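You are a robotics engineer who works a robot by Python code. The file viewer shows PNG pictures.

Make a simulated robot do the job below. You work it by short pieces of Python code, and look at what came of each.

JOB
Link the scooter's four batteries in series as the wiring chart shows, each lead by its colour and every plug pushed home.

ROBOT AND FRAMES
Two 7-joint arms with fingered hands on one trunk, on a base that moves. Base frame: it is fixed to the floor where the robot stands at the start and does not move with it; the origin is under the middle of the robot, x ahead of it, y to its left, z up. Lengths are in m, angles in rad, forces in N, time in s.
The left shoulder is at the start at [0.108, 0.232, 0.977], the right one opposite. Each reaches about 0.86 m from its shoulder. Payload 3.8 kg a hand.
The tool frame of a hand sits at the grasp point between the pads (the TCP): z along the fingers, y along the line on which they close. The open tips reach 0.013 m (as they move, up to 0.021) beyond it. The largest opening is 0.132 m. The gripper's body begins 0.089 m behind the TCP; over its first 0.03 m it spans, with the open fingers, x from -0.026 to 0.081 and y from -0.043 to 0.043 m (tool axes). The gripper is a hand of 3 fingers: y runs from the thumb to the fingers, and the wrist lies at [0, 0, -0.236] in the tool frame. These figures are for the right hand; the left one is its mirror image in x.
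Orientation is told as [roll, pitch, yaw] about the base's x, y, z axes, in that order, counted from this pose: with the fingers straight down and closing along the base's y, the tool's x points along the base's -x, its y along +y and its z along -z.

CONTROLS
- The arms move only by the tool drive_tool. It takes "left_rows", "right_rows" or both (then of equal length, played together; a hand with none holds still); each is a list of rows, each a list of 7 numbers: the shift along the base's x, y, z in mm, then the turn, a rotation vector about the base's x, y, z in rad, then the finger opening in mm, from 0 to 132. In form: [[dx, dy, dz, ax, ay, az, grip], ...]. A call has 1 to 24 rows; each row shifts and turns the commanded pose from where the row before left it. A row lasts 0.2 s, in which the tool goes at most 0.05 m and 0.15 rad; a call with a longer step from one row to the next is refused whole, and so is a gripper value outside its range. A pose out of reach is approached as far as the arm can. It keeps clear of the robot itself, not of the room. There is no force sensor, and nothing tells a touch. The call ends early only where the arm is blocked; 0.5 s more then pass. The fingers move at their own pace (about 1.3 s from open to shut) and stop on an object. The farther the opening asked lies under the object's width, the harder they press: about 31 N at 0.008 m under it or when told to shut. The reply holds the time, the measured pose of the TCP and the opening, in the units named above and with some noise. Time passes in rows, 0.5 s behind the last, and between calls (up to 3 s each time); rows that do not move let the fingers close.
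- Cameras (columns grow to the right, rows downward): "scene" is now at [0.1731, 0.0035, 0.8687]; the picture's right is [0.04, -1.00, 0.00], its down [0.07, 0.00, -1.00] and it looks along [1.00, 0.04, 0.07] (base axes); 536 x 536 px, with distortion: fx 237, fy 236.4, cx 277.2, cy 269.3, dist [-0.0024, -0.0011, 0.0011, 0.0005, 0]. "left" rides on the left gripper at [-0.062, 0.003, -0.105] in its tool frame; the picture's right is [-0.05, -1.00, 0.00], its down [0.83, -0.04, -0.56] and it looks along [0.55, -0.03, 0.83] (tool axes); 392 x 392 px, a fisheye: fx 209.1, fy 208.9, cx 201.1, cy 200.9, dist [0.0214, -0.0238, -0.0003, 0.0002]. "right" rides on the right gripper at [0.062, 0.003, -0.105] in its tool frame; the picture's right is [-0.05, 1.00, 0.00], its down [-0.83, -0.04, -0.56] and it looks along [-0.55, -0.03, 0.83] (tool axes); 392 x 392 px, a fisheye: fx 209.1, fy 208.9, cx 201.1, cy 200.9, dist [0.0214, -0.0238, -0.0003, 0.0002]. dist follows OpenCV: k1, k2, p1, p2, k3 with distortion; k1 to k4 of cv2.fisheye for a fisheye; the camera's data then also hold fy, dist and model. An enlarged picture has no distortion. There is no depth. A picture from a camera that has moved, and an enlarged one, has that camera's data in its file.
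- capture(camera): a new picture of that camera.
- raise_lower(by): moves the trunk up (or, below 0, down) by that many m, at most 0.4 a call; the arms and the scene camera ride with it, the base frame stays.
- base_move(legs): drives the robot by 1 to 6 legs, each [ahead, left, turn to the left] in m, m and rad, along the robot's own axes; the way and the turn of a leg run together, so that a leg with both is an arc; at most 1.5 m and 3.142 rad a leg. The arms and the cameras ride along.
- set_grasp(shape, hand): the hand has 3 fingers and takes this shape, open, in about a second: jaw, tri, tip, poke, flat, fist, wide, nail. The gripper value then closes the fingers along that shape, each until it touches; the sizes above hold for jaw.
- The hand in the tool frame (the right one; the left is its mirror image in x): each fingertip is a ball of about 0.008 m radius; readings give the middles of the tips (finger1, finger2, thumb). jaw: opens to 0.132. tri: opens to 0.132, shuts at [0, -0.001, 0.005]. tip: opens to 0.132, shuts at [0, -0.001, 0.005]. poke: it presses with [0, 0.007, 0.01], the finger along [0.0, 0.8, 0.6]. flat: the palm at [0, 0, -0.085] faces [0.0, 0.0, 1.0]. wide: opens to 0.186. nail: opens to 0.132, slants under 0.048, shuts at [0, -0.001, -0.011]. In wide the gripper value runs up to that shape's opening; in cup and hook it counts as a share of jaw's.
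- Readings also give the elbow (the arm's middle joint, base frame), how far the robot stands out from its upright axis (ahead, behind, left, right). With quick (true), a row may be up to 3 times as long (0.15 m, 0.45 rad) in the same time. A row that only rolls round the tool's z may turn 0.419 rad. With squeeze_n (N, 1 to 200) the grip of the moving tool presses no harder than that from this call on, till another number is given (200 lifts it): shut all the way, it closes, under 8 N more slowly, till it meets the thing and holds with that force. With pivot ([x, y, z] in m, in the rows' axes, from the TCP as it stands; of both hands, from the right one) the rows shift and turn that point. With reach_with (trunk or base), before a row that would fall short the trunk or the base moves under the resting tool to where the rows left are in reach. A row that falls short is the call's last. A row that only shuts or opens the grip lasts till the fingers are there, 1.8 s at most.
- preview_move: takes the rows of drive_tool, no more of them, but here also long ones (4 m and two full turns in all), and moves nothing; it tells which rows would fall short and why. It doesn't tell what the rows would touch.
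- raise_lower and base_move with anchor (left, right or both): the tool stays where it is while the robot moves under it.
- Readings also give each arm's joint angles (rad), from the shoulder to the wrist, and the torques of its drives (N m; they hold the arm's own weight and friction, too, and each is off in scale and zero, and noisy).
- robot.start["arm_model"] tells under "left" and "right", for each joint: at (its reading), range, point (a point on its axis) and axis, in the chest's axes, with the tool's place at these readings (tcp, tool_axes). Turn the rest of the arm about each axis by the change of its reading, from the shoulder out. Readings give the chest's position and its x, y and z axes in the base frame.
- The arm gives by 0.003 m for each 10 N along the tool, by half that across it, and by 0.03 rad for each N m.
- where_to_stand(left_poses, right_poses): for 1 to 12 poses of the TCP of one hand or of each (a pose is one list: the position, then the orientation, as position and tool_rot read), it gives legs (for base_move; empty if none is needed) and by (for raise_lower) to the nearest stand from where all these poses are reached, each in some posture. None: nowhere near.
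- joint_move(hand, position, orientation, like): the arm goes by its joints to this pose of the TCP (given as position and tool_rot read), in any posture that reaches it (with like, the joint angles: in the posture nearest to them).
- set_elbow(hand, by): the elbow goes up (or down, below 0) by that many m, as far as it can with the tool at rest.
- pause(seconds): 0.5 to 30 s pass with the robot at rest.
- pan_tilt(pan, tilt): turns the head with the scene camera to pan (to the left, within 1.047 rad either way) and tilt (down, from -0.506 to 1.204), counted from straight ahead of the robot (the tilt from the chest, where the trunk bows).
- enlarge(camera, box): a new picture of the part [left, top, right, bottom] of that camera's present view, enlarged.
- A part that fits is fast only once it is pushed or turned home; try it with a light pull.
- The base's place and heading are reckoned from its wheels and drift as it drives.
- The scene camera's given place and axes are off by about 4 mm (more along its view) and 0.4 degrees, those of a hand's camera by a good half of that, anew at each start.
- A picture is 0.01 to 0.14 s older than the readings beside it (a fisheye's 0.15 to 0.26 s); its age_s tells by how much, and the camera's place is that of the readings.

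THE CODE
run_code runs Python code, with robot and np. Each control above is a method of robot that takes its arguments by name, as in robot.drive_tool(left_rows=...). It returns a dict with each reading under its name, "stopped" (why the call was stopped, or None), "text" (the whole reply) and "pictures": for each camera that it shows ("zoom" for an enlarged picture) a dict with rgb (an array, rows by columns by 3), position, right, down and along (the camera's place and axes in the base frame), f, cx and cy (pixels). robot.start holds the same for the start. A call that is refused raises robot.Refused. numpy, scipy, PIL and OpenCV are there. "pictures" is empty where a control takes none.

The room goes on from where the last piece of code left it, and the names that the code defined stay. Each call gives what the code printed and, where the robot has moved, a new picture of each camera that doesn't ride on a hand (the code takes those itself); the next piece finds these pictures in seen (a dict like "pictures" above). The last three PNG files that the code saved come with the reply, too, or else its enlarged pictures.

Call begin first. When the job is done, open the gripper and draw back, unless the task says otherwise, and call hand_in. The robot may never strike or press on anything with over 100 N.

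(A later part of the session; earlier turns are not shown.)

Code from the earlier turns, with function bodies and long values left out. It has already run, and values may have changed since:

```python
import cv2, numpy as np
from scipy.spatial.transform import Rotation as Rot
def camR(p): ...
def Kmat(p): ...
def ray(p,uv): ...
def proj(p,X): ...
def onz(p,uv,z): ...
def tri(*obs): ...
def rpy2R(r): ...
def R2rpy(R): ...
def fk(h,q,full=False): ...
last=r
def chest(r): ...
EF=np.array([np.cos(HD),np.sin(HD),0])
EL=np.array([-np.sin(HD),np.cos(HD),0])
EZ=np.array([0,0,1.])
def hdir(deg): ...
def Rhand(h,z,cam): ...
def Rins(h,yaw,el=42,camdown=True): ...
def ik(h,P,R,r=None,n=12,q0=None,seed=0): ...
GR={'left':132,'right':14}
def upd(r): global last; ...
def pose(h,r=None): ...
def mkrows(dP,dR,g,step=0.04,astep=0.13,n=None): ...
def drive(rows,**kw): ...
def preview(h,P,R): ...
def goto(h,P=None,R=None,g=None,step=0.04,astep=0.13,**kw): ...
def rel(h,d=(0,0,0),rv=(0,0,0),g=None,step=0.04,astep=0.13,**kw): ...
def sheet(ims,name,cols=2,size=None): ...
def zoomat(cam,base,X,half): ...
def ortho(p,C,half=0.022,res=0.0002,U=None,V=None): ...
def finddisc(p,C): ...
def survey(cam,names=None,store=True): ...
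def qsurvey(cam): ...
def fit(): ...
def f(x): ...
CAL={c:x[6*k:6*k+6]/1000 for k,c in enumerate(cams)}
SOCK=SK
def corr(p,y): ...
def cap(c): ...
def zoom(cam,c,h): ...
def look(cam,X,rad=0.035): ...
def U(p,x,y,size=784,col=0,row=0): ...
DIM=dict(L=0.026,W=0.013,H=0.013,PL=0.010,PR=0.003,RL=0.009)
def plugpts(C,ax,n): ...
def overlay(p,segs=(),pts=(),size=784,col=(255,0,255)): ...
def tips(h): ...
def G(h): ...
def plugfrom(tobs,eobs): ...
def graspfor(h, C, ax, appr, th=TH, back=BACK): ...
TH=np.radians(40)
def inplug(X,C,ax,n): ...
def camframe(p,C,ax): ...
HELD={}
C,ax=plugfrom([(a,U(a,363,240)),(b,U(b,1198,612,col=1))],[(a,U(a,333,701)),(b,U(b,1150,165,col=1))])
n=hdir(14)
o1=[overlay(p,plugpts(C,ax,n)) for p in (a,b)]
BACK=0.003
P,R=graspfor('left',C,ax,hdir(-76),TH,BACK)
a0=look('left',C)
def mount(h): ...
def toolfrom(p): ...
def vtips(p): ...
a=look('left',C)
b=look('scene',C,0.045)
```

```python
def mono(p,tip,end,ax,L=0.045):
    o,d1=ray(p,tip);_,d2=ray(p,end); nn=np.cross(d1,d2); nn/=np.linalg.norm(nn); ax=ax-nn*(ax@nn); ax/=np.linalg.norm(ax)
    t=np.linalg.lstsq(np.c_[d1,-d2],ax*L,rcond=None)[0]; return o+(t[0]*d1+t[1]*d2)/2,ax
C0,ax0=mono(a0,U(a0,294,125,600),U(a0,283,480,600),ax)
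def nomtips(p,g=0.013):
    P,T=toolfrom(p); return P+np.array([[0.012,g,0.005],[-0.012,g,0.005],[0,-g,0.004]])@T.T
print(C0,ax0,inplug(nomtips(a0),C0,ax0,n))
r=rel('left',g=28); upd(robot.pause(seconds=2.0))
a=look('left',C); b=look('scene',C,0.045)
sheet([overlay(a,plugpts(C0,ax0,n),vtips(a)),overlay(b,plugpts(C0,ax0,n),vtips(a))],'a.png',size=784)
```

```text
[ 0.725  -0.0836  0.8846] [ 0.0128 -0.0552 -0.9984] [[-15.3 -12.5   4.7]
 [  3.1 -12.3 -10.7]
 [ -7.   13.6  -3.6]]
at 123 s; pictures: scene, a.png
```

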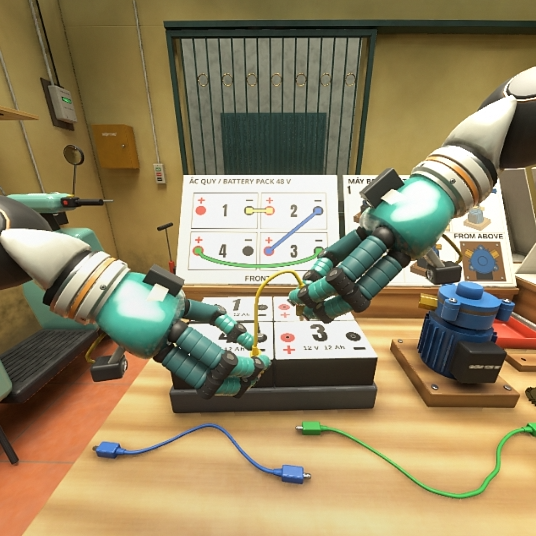

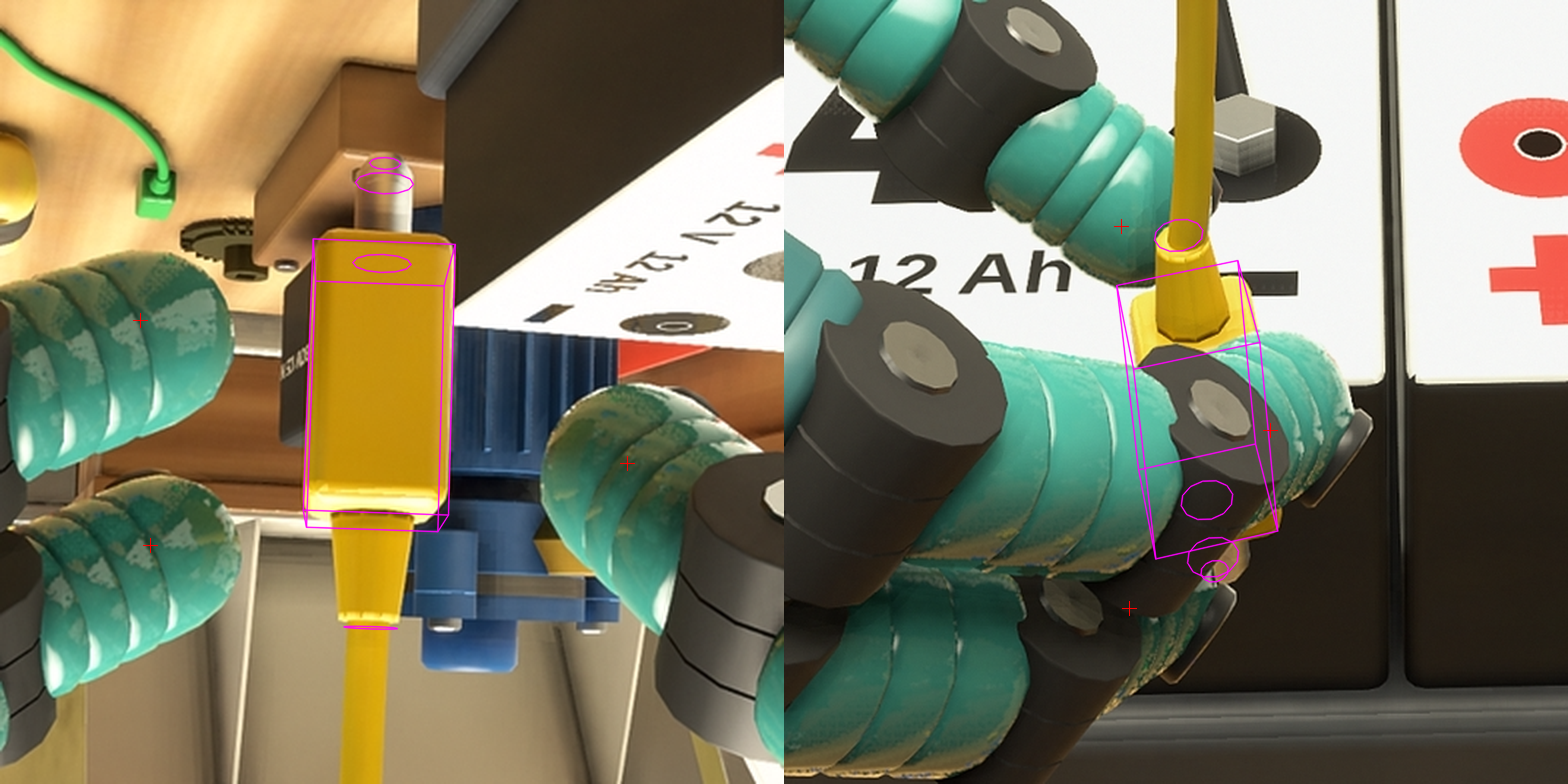

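```python
def recenter(h,p,C0,ax0,n,back=0.003,mv=True):
    P,T=toolfrom(p); Gc=P+0.005*T[:,2]; d=(C0-back*ax0)-Gc; print('shift mm',(d*1000).round(1))
    if mv: rel(h,d,step=0.005); upd(robot.pause(seconds=1.0))
    return d
C0,ax0=mono(a,U(a,383,160),U(a,370,622),ax); print(C0,inplug(nomtips(a),C0,ax0,n))
print(tri((a,U(a,370,622)),(b,U(b,1185,243,col=1))),C0-0.0225*ax0)
recenter('left',a,C0,ax0,n,0.003)
a=look('left',C0); b=look('scene',C0,0.045); print(inplug(nomtips(a),C0,ax0,n))
sheet([overlay(a,plugpts(C0,ax0,n),vtips(a)),overlay(b,plugpts(C0,ax0,n),vtips(a))],'a.png',size=784)
```

```text
[ 0.725  -0.0842  0.8841] [[-15.8 -12.5   4.3]
 [  2.6 -12.2 -11.2]
 [ -7.5  13.6  -4.1]]
(array([ 0.7246, -0.083 ,  0.9064]), array([0.0002, 0.0002])) [ 0.7248 -0.0829  0.9066]
shift mm [-0.1 -3.6 -3.6]
[[-12.9 -12.    8.5]
 [  5.5 -11.8  -6.9]
 [ -4.6  14.1   0.2]]
at 125 s; pictures: scene, a.png
```

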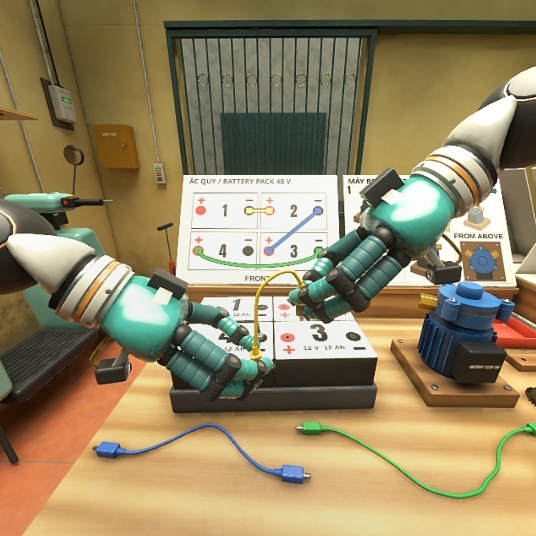

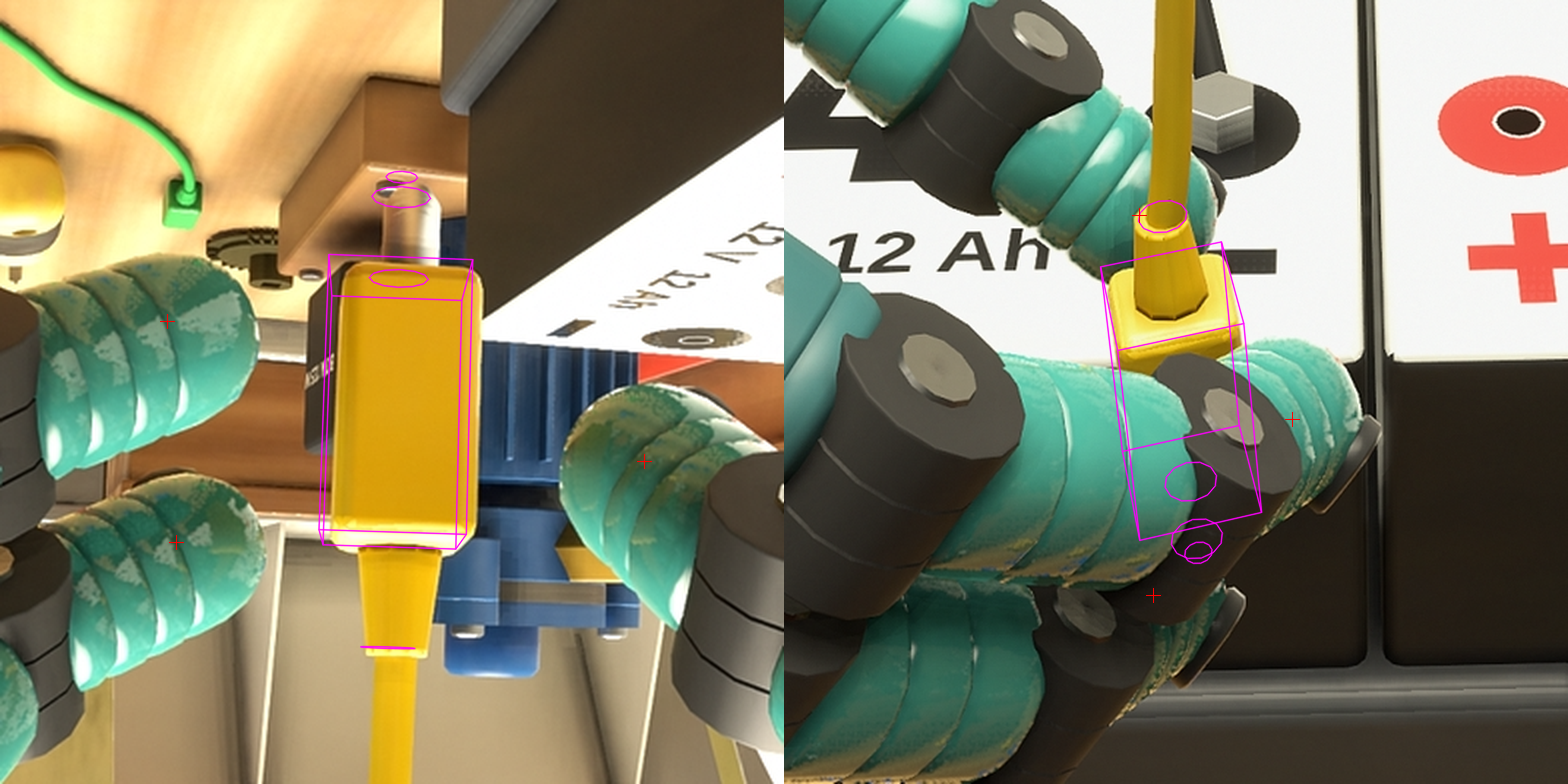

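```python
r=rel('left',g=18)
r=rel('left',g=0,squeeze_n=15); upd(robot.pause(seconds=0.5)); print(last['left_opening'],last['left_fingertips'])
a=look('left',C0); b=look('scene',C0,0.045)
sheet([overlay(a,plugpts(C0,ax0,n),vtips(a)),overlay(b,plugpts(C0,ax0,n),vtips(a))],'a.png',size=784)
```

```text
0.0099 [[-0.0113, 0.0121, 0.0041], [0.0117, 0.0118, 0.0054], [-0.0006, -0.0129, 0.0033]]
at 127 s; pictures: scene, a.png
```

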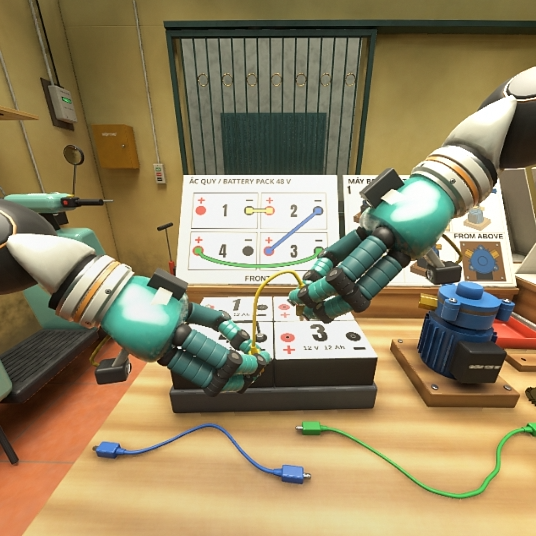

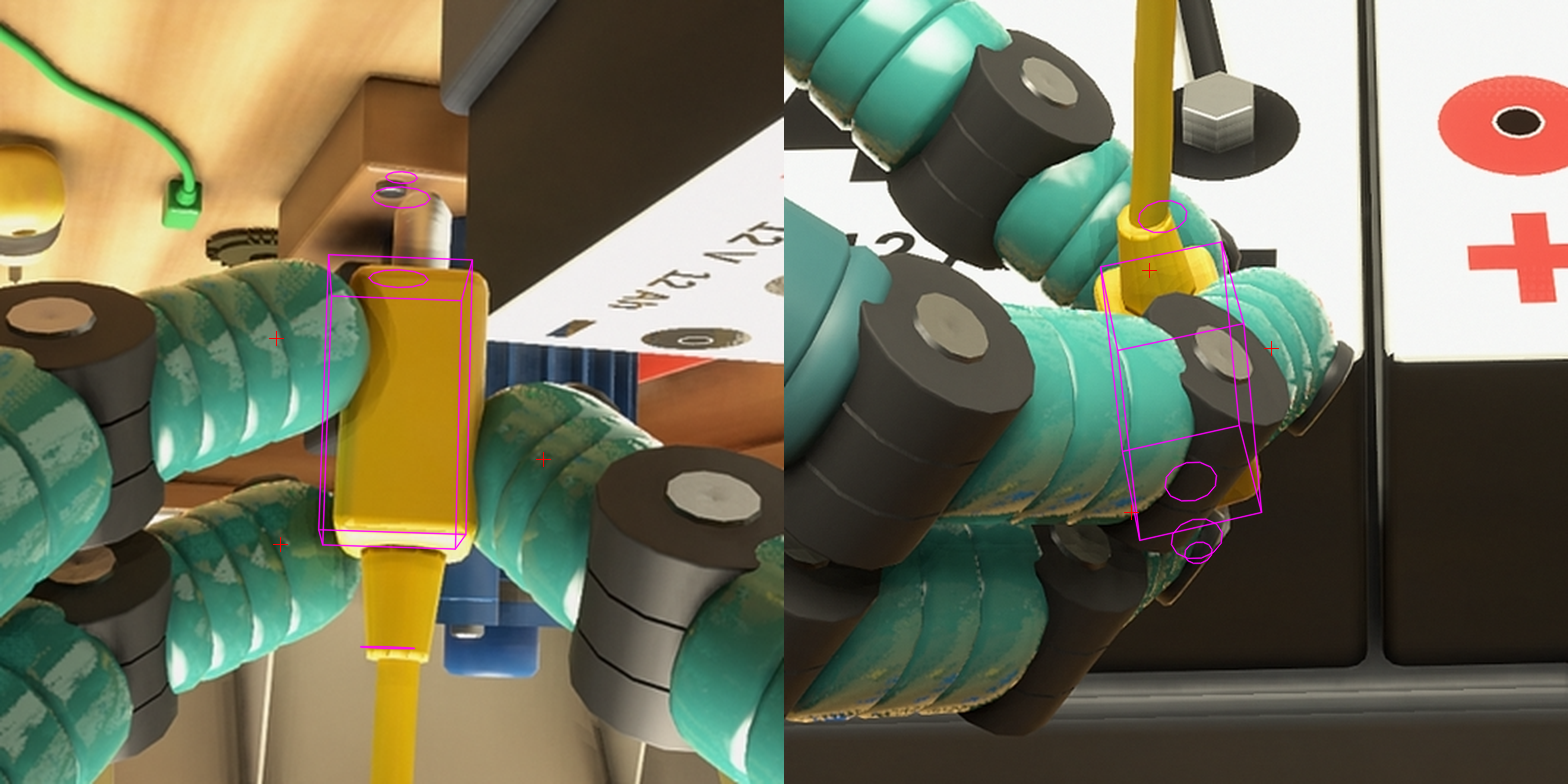

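```python
E_=tri((a,U(a,398,655)),(b,U(b,1147,222,col=1))); T_=tri((a,U(a,422,198)),(b,U(b,1208,528,col=1))); print(E_,T_,np.linalg.norm(E_[0]-T_[0]))
ax1=T_[0]-E_[0]; ax1/=np.linalg.norm(ax1)
C1,ax1=mono(a,U(a,422,198),U(a,398,655),ax1); print(C1,ax1)
HELD['left']=camframe(a,C1,ax1)
def held_tool(h):
    t,M=mount(h); c,a_=HELD[h]; return t+M@c,M@a_
def align(u,v):
    k=np.cross(u,v); s=np.linalg.norm(k); return Rot.from_rotvec(k/s*np.arctan2(s,u@v)).as_matrix() if s>1e-9 else np.eye(3)
def toolfor(h,tip,yaw):
    c,a_=held_tool(h); R=Rins(h,yaw,40); R=align(R@a_,-EZ)@R; return np.array(tip)-R@(c+0.0225*a_),R
def plugnow(h):
    c,a_=held_tool(h); P,T=pose(h); return P+T@c,T@a_
for h in ['left','right']: print(h,held_tool(h))
def goto2(tl,tr,step=0.02,astep=0.1):
    D={}
    for h,(P,R) in (('left',tl),('right',tr)):
        p,T=pose(h); D[h]=(np.array(P)-p,R@T.T)
    n=max(len(mkrows(*D[h],0,step,astep)) for h in D)
    r=drive({h:mkrows(*D[h],GR[h],n=n) for h in D})
    for h,(P,R) in (('left',tl),('right',tr)):
        p,T=pose(h); print(h,'at',p,'err mm',((p-P)*1000).round(1),'deg',np.degrees(Rot.from_matrix(T@R.T).as_rotvec()).round(1),'q',np.round(r[h+'_joint angles'],2),'open',r[h+'_opening'])
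for h,s,y in [('left','m1',-60),('right','p2',60),('right','p2',75)]:
    print(preview(h,*toolfor(h,SOCK[s]-EZ*0.01,y))['text'])
goto('left',*toolfor('left',[0.735,-0.06,0.935],-76),step=0.015)
goto2(toolfor('left',SOCK['p2']+EL*0.075+EZ*0.08,-62),toolfor('right',SOCK['p2']+EZ*0.05,70))
upd(robot.pause(seconds=0.5))
sheet([cap('left'),cap('right')],'a.png',size=784)
```

```text
(array([ 0.7251, -0.0813,  0.9066]), array([0.0007, 0.0007])) (array([ 0.7274, -0.0866,  0.863 ]), array([0.0002, 0.0002])) 0.04401823448168735
[ 0.7268 -0.0854  0.885 ] [ 0.046  -0.1232 -0.9913]
left (array([-0.0019, -0.0004,  0.0075]), array([-0.7167, -0.0159,  0.6972]))
right (array([ 0.0027, -0.0004,  0.0069]), array([ 0.7529, -0.098 ,  0.6509]))
every row is in reach
left fingertips at the last pose, as now bent (base frame): [[0.913, -0.096, 0.846], [0.92, -0.111, 0.864], [0.939, -0.092, 0.856]]
every row is in reach
right fingertips at the last pose, as now bent (base frame): [[0.912, -0.141, 0.848], [0.922, -0.128, 0.866], [0.936, -0.149, 0.855]]
every row is in reach
right fingertips at the last pose, as now bent (base frame): [[0.912, -0.144, 0.848], [0.918, -0.13, 0.866], [0.938, -0.146, 0.855]]
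left at [ 0.7331 -0.0569  0.963 ] err mm [-1.  -0.9 -1.1] deg [ 0.4 -0.1  0. ] q [ 1.87  1.15 -2.    2.06 -0.95  0.22  0.94] open 0.0099
left at [ 0.9321 -0.0647  0.9498] err mm [ 0.9 -1.3  0.4] deg [-0.2 -0.1  0.3] q [ 1.63  0.87 -1.71  1.3  -0.75  0.5   0.78] open 0.01
right at [ 0.9255 -0.1442  0.9193] err mm [ 1.   0.7 -0.2] deg [-0.   0.2  0.4] q [ 1.5   0.67 -1.53  1.   -0.63  0.72  0.52] open 0.0093
at 132 s; pictures: scene, a.png
```

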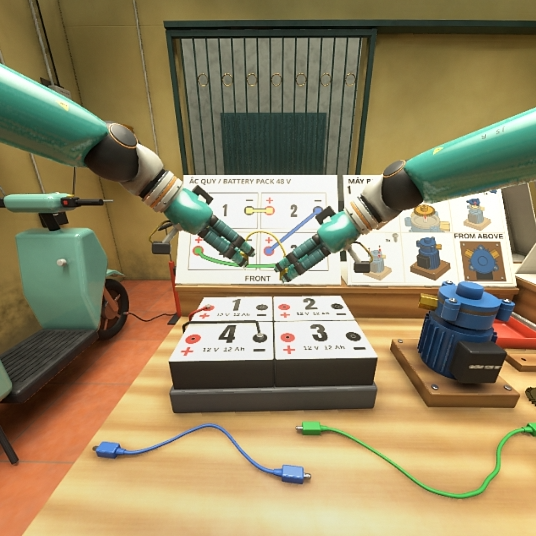

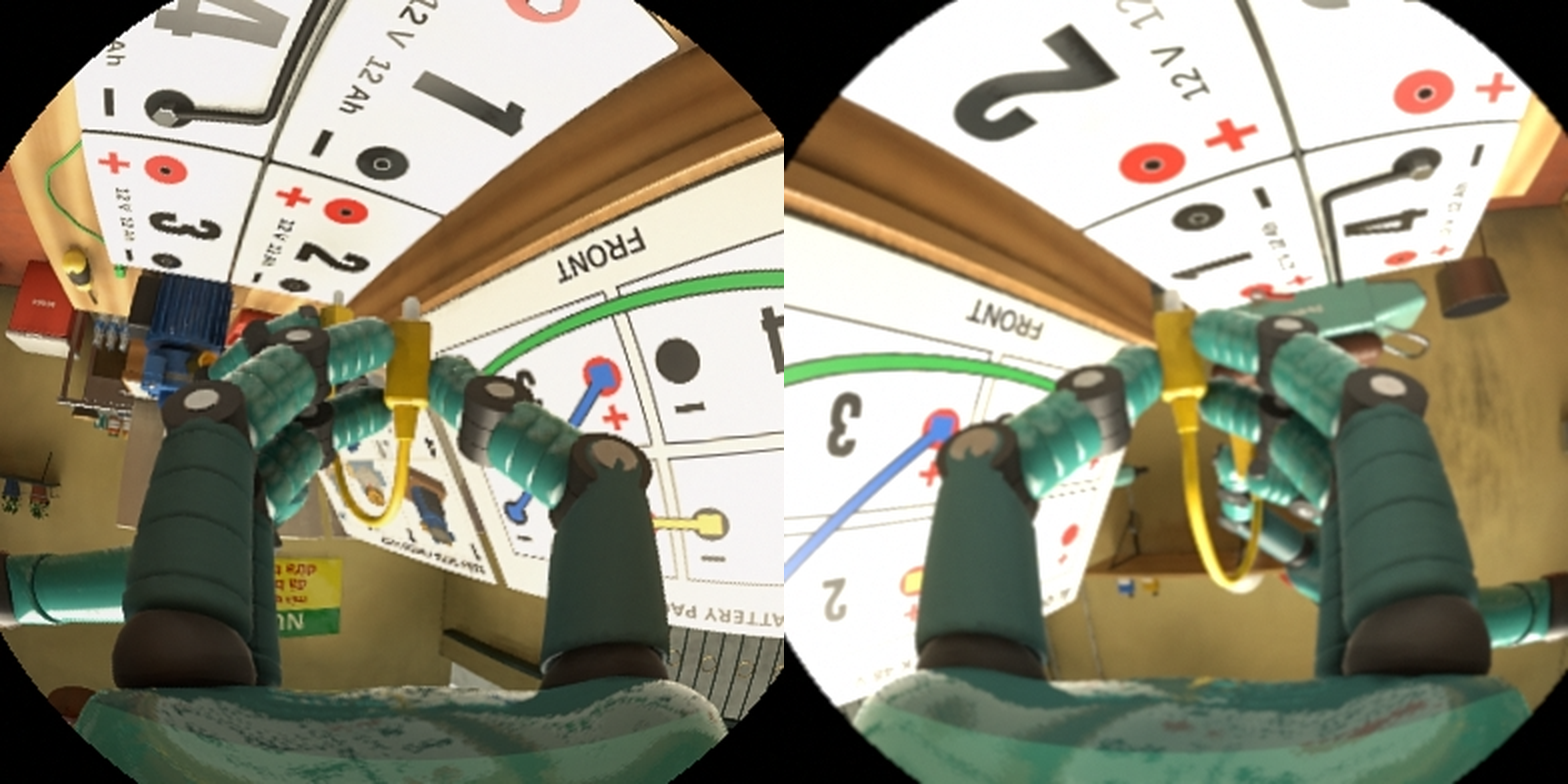

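```python
goto2(toolfor('left',SOCK['p2']+EL*0.07+EZ*0.05,-62),toolfor('right',SOCK['p2']+EZ*0.006,70),step=0.01)
upd(robot.pause(seconds=0.5))
def views3(s,cams=('right','left','scene'),rad=0.024,up=0.010,size=600):
    V=[look(c,SOCK[s]+EZ*up,rad) for c in cams]; sheet([overlay(p,(),(),size) for p in V],'a.png',cols=len(V),size=size); return V
V=views3('p2')
```

```text
left at [ 0.9307 -0.0674  0.921 ] err mm [-0.   1.   1.6] deg [0.3 0.3 0.4] q [ 1.59  0.83 -1.71  1.26 -0.75  0.48  0.76] open 0.01
right at [ 0.9235 -0.1453  0.8766] err mm [-1.  -0.4  1.1] deg [ 0.1  0.  -0.2] q [ 1.42  0.62 -1.52  0.93 -0.63  0.7   0.44] open 0.0093
at 134 s; pictures: scene, a.png
```

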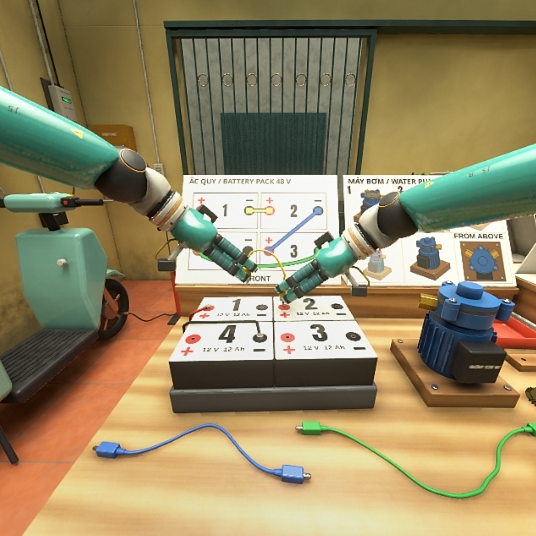

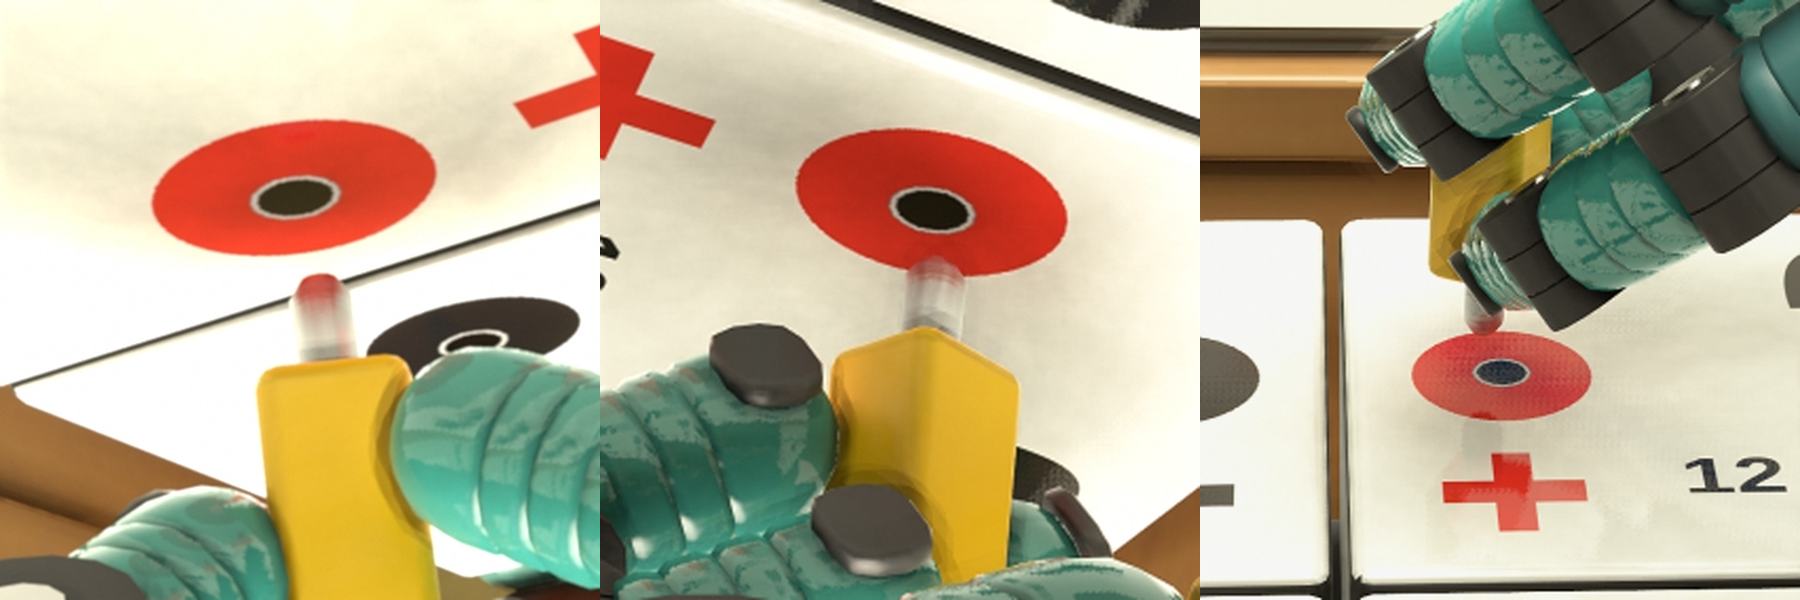

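```python
def anchor(p,uv,X):
    o,d=ray(p,uv); v=X-o; q=dict(p); q['position']=o+(v-d*(v@d)); return q
def reltip(V,s,socks,tipsuv,size=600):
    W=[anchor(p,U(p,*uv,size,col=i),SOCK[s]) for i,(p,uv) in enumerate(zip(V,socks))]
    X,e=tri(*[(p,U(p,*uv,size,col=i)) for i,(p,uv) in enumerate(zip(W,tipsuv)) if uv is not None])
    print('tip rel socket mm',((X-SOCK[s])*1000).round(2),'res',(e*1000).round(2)); return W,X
W,X=reltip(V,'p2',[(295,197),(932,209),(1501,372)],[(320,281),(934,264),(1485,329)])
def show(W,X,ax=-EZ,n=EF,size=600,name='a.png'):
    sheet([overlay(p,plugpts(X-0.0225*ax,ax,n),(),size) for p in W],name,cols=len(W),size=size)
show(W,X,-EZ,hdir(-20))
```

```text
tip rel socket mm [-0.    2.35  6.68] res [0.09 0.1  0.1 ]
at 134 s; pictures: a.png
```

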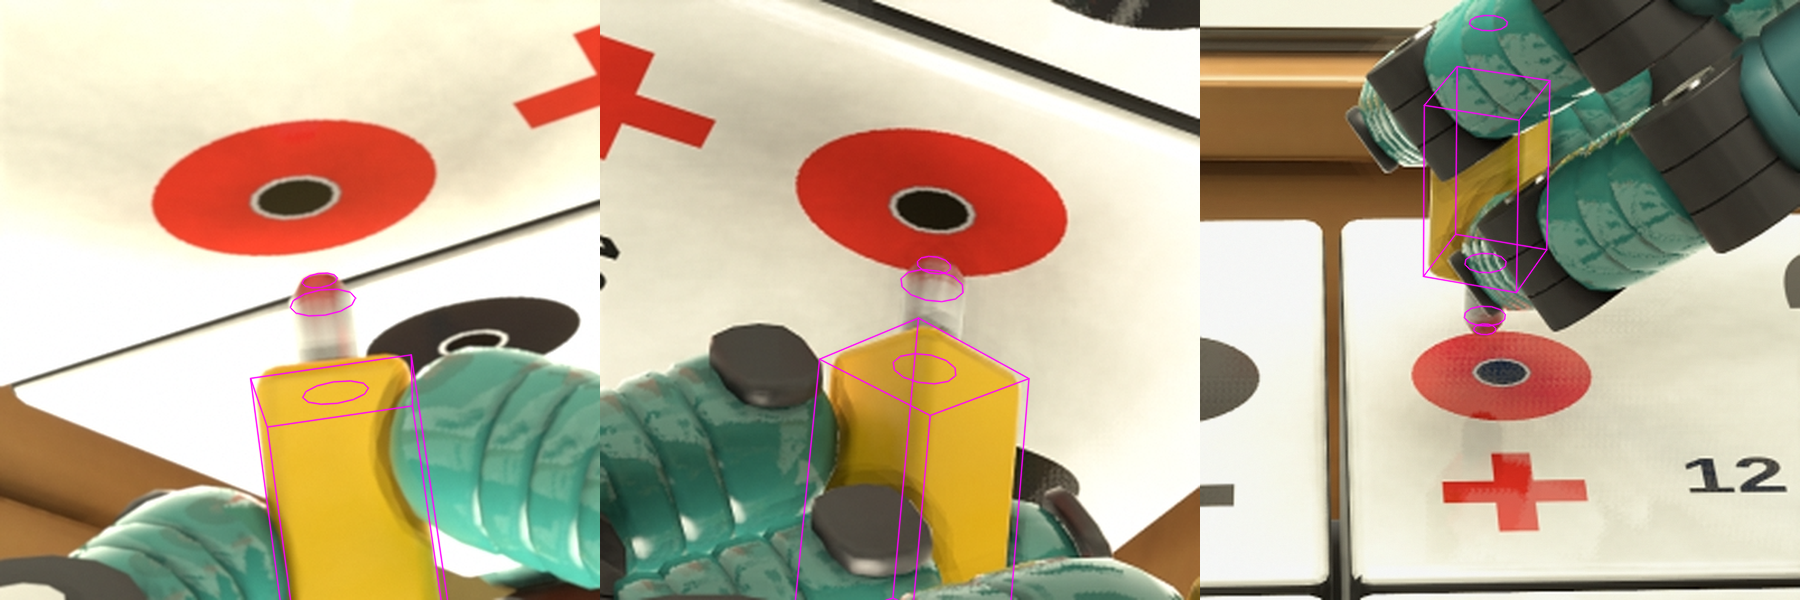

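```python
rel('right',[0,-0.00235,-0.005],step=0.003); upd(robot.pause(seconds=0.5)); V=views3('p2')
```

```text
at 135 s; pictures: scene, a.png
```

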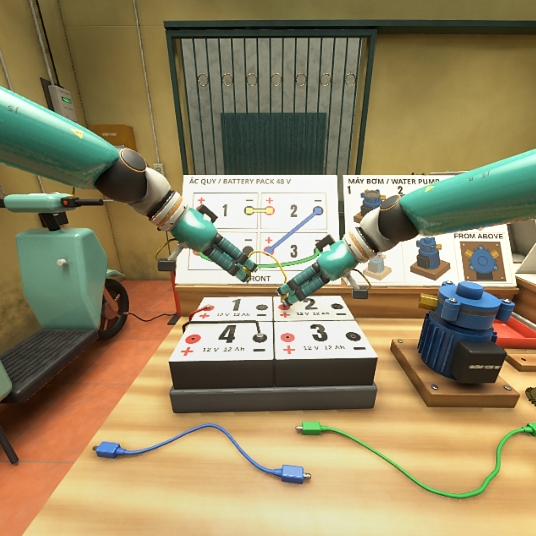

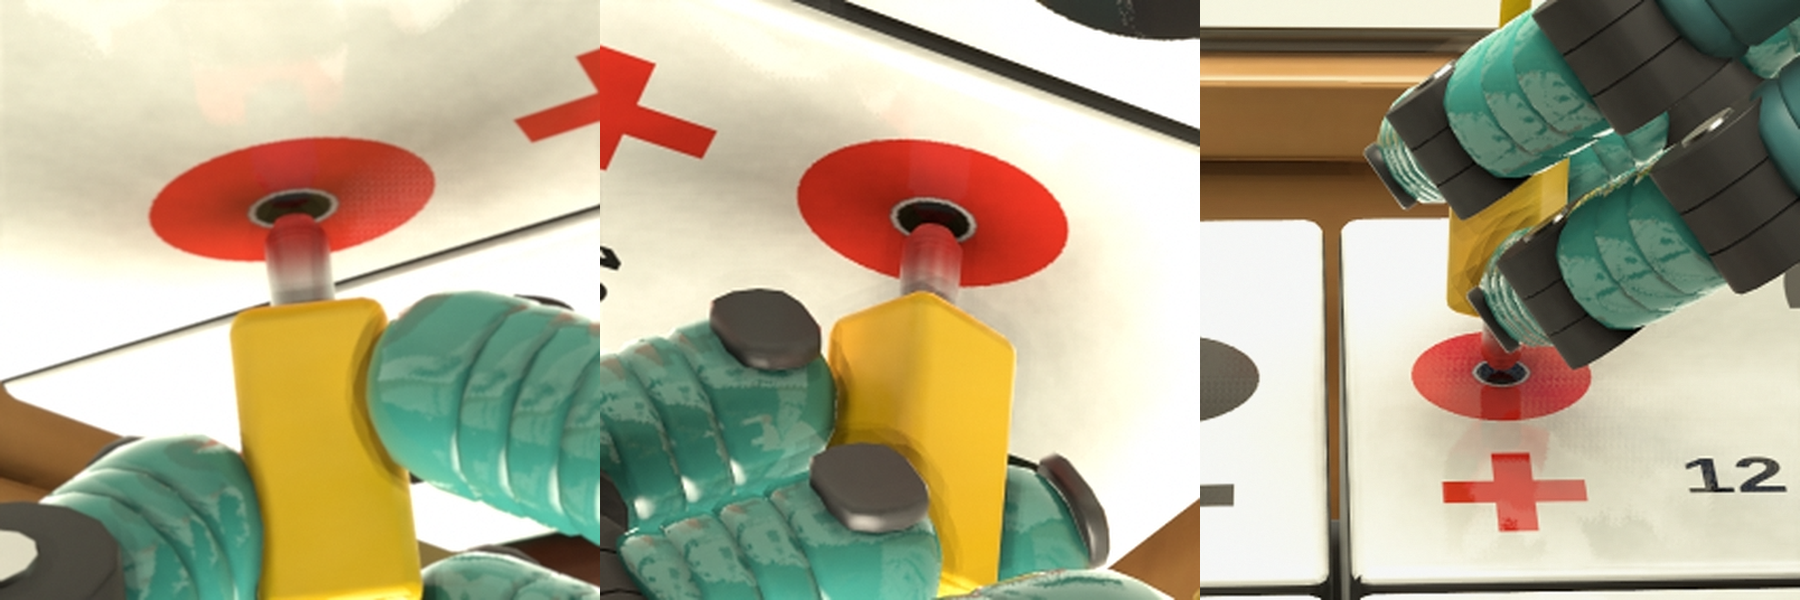

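```python
W,X=reltip(V,'p2',[(292,206),(933,218),(1501,372)],[(296,220),(933,231),(1502,363)])
tq0=np.array(last['right_joint torques'])
rel('right',[0,0,-0.007],step=0.0015); upd(robot.pause(seconds=0.5)); print(np.array(last['right_joint torques'])-tq0,last['right_opening']); V=views3('p2')
```

```text
tip rel socket mm [-0.02 -0.01  1.31] res [0.16 0.14 0.13]
[-2.93 -0.37 -2.03  0.64 -0.47  0.25 -0.01] 0.0086
at 137 s; pictures: scene, a.png
```

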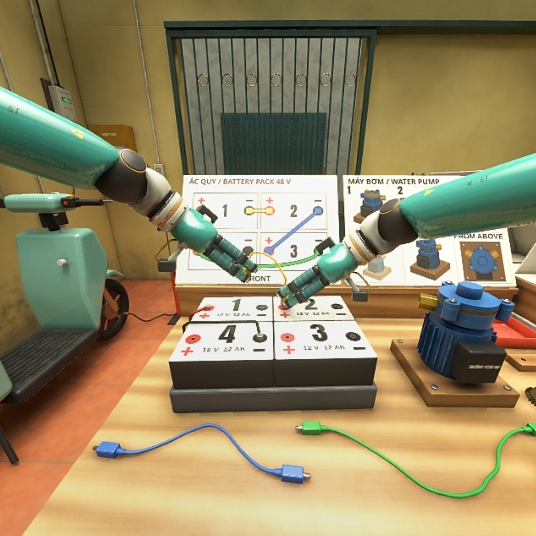

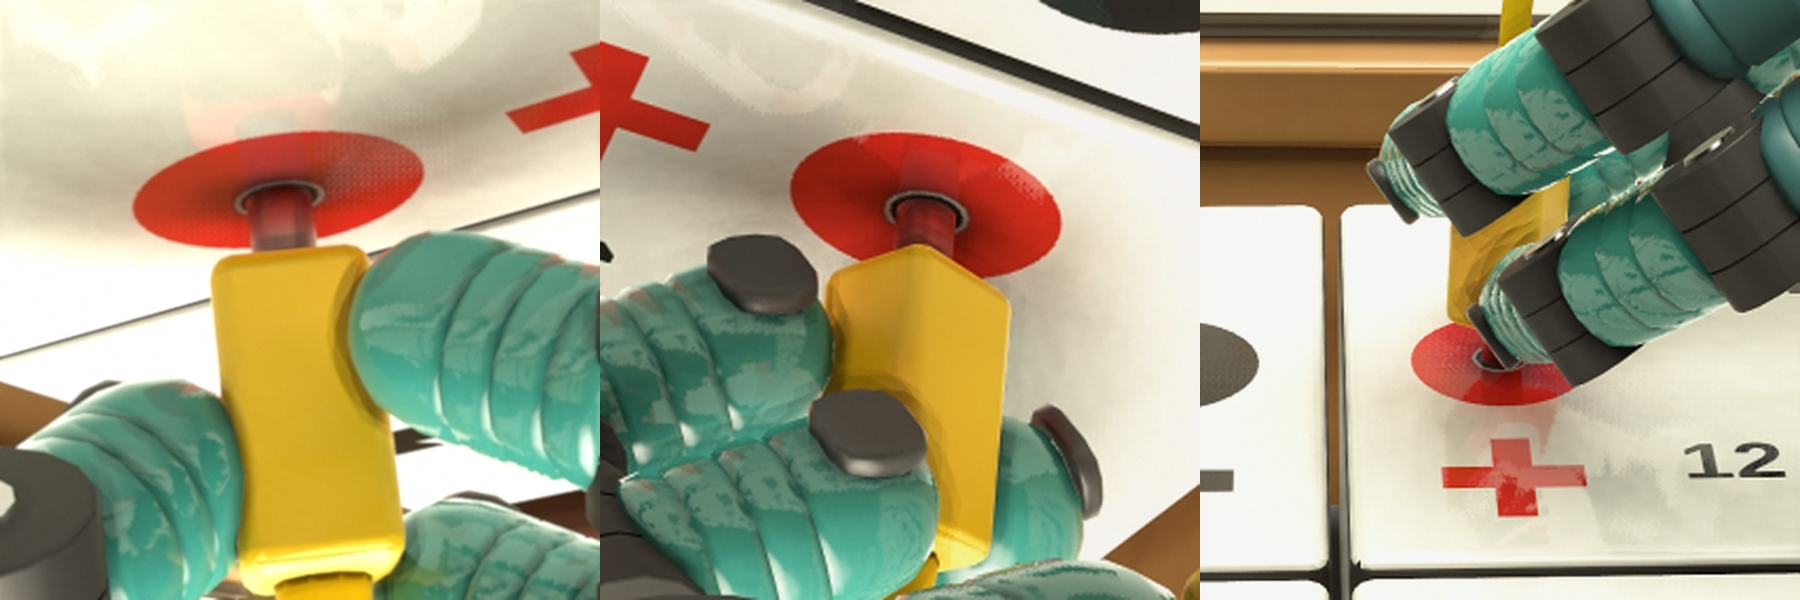

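```python
def force(h,tq0):
    q=last[h+'_joint angles']; P,T,pts,axs=fk(h,q,True); c,Cc=chest(last)
    J=np.cross(axs,P-pts); dt=np.array(last[h+'_joint torques'])-tq0
    F=np.linalg.lstsq(J,dt,rcond=None)[0]; return (Cc@F).round(1)   # force the hand exerts
def gapviews(V,s,socks,edges,size=600):
    pass
print(force('right',tq0))
out=[]
for i in range(2):
    rel('right',[0,0,-0.003],step=0.001); upd(robot.pause(seconds=0.5)); print(force('right',tq0),last['right_opening'],last['right_position'])
    out+=[look(c,SOCK['p2']+EZ*0.01,0.024) for c in ('right','left','scene')]
sheet(out,'a.png',cols=3,size=600)
```

```text
[-1.9 -0.5 -3.8]
[ 0.2  0.1 -7.1] 0.0085 [0.9256, -0.1467, 0.8651]
[ -0.4   0.3 -10.4] 0.0085 [0.9246, -0.1479, 0.8631]
at 139 s; pictures: scene, a.png
```

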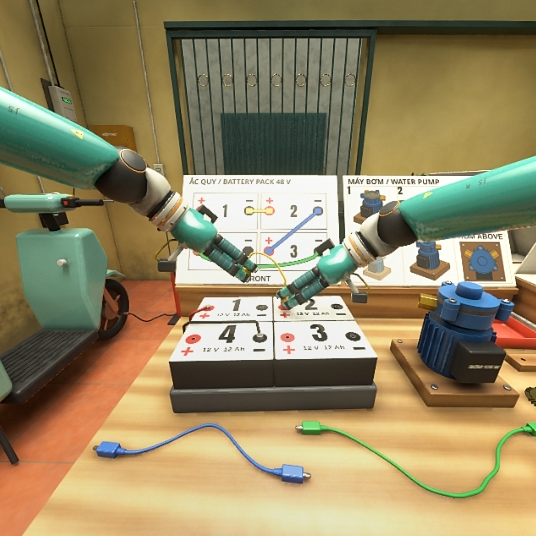

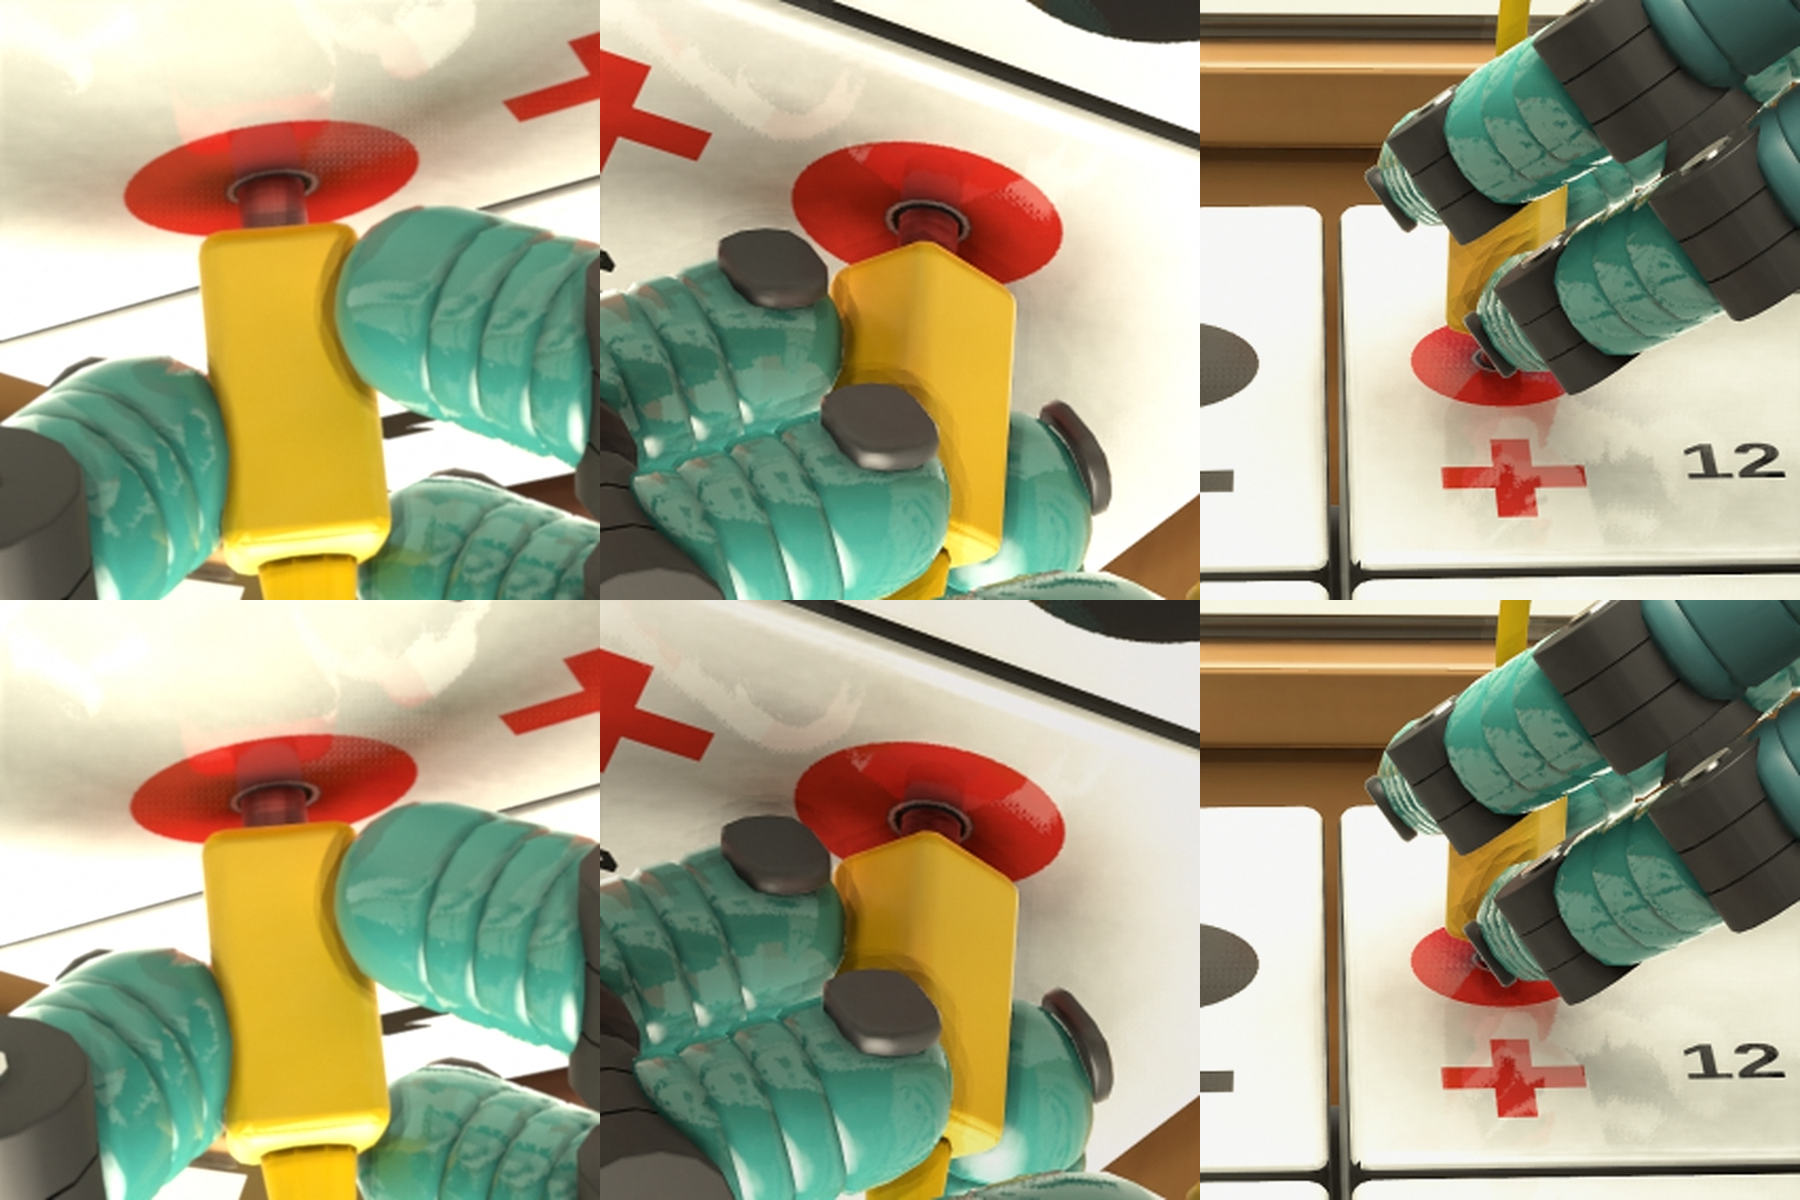

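```python
rel('right',g=0,squeeze_n=26)
out=[]
for i in range(2):
    rel('right',[0,0,-0.003],step=0.001); upd(robot.pause(seconds=0.5)); print(force('right',tq0),last['right_opening'],last['right_position'])
    out+=[look(c,SOCK['p2']+EZ*0.01,0.024) for c in ('right','left','scene')]
sheet(out,'a.png',cols=3,size=600)
```

```text
[ 2.5  1.8 -9.7] 0.0095 [0.9242, -0.1478, 0.8612]
[ -0.8  -0.4 -11.9] 0.0095 [0.9236, -0.1473, 0.8598]
at 143 s; pictures: scene, a.png
```

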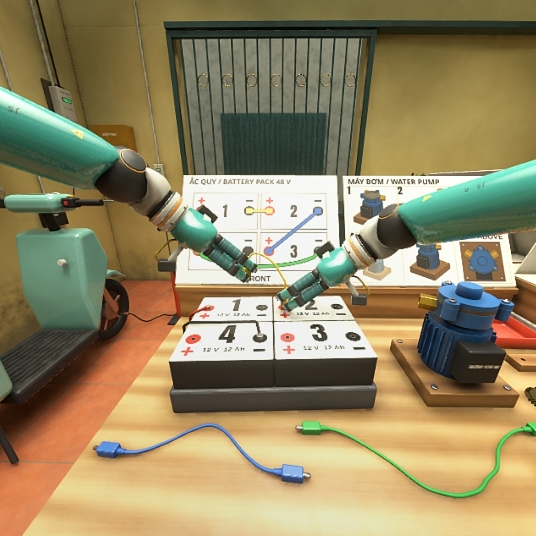

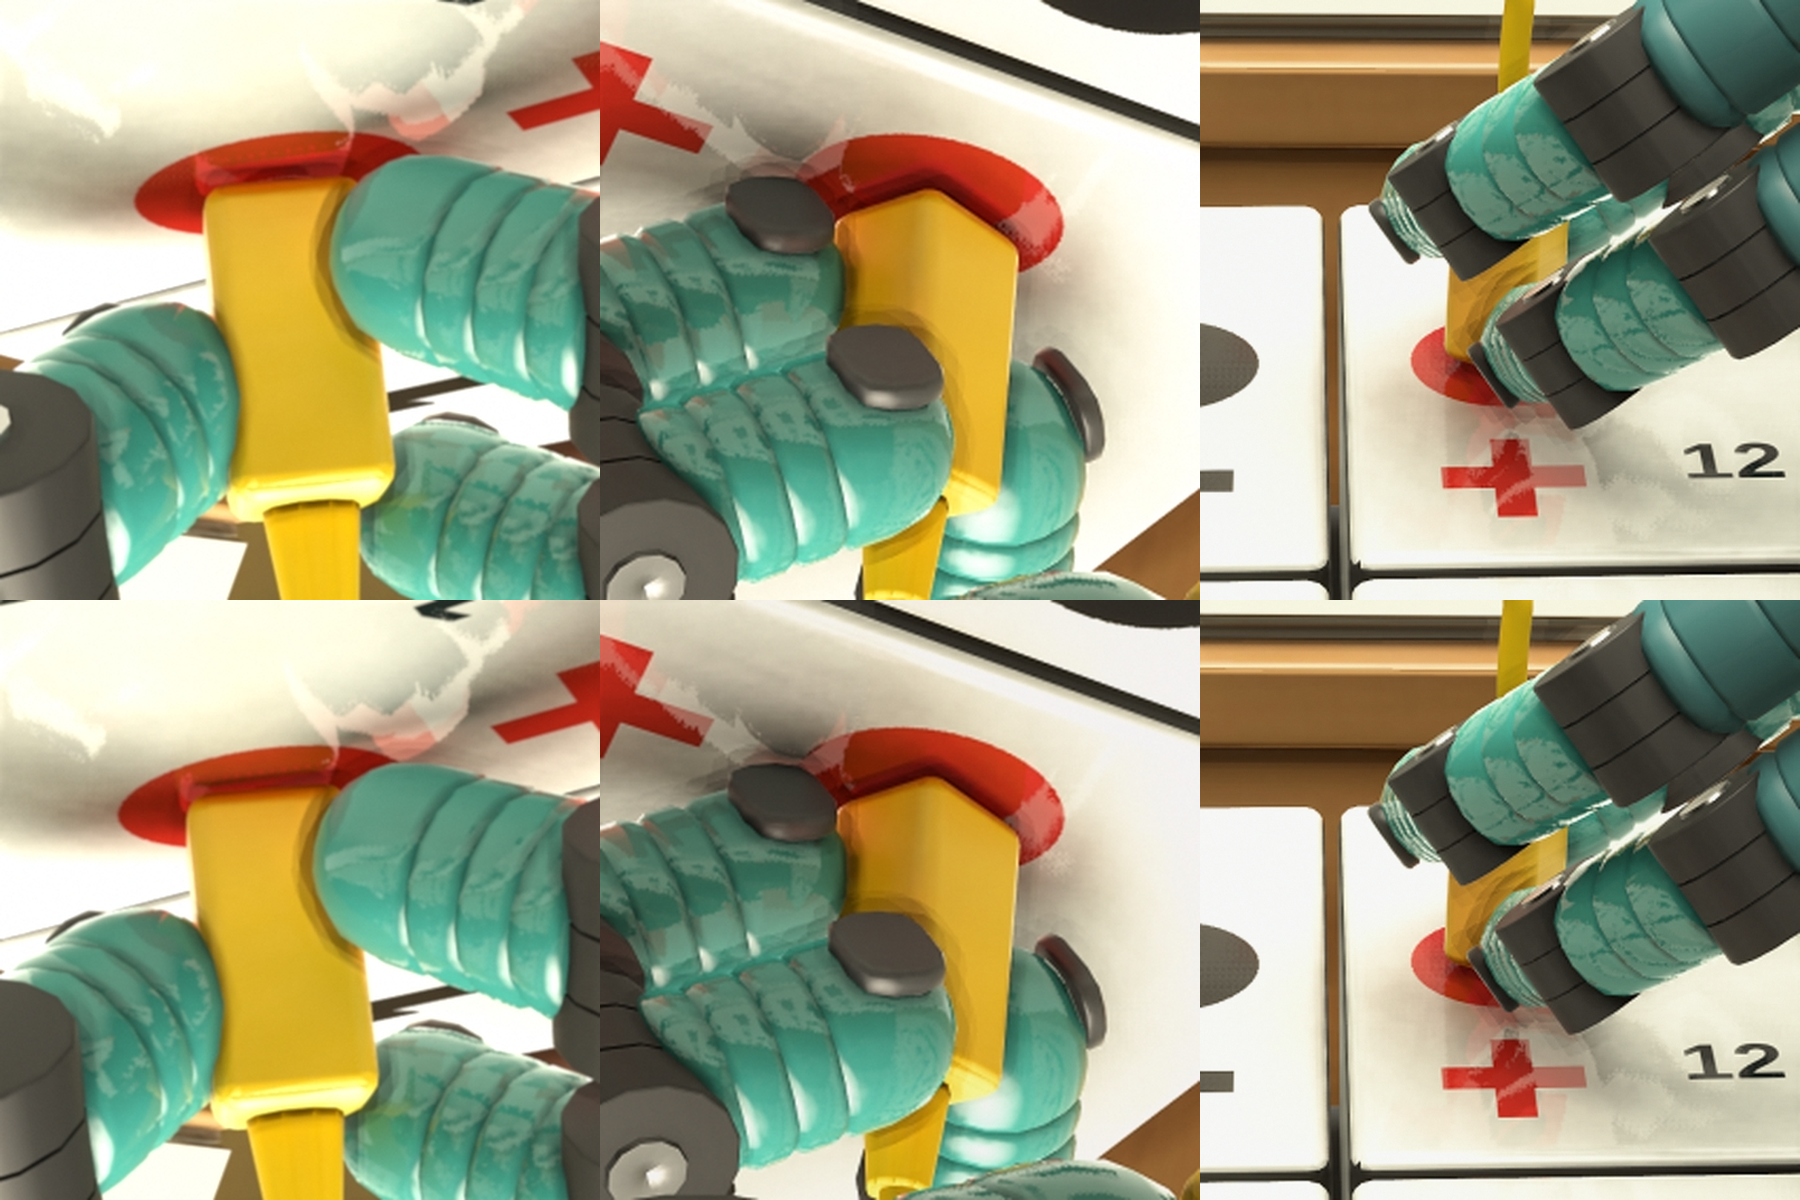

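```python
out=[]
for i in range(2):
    rel('right',[0,0,-0.003],step=0.001); upd(robot.pause(seconds=0.5)); print(force('right',tq0),last['right_opening'],last['right_position'])
    out+=[look(c,SOCK['p2']+EZ*0.01,0.024) for c in ('right','left','scene')]
sheet(out,'a.png',cols=3,size=600)
```

```text
[  0.4  -0.1 -17.4] 0.0092 [0.9236, -0.1472, 0.8597]
[  1.8   0.9 -22.4] 0.0103 [0.9241, -0.1472, 0.8593]
at 145 s; pictures: scene, a.png
```

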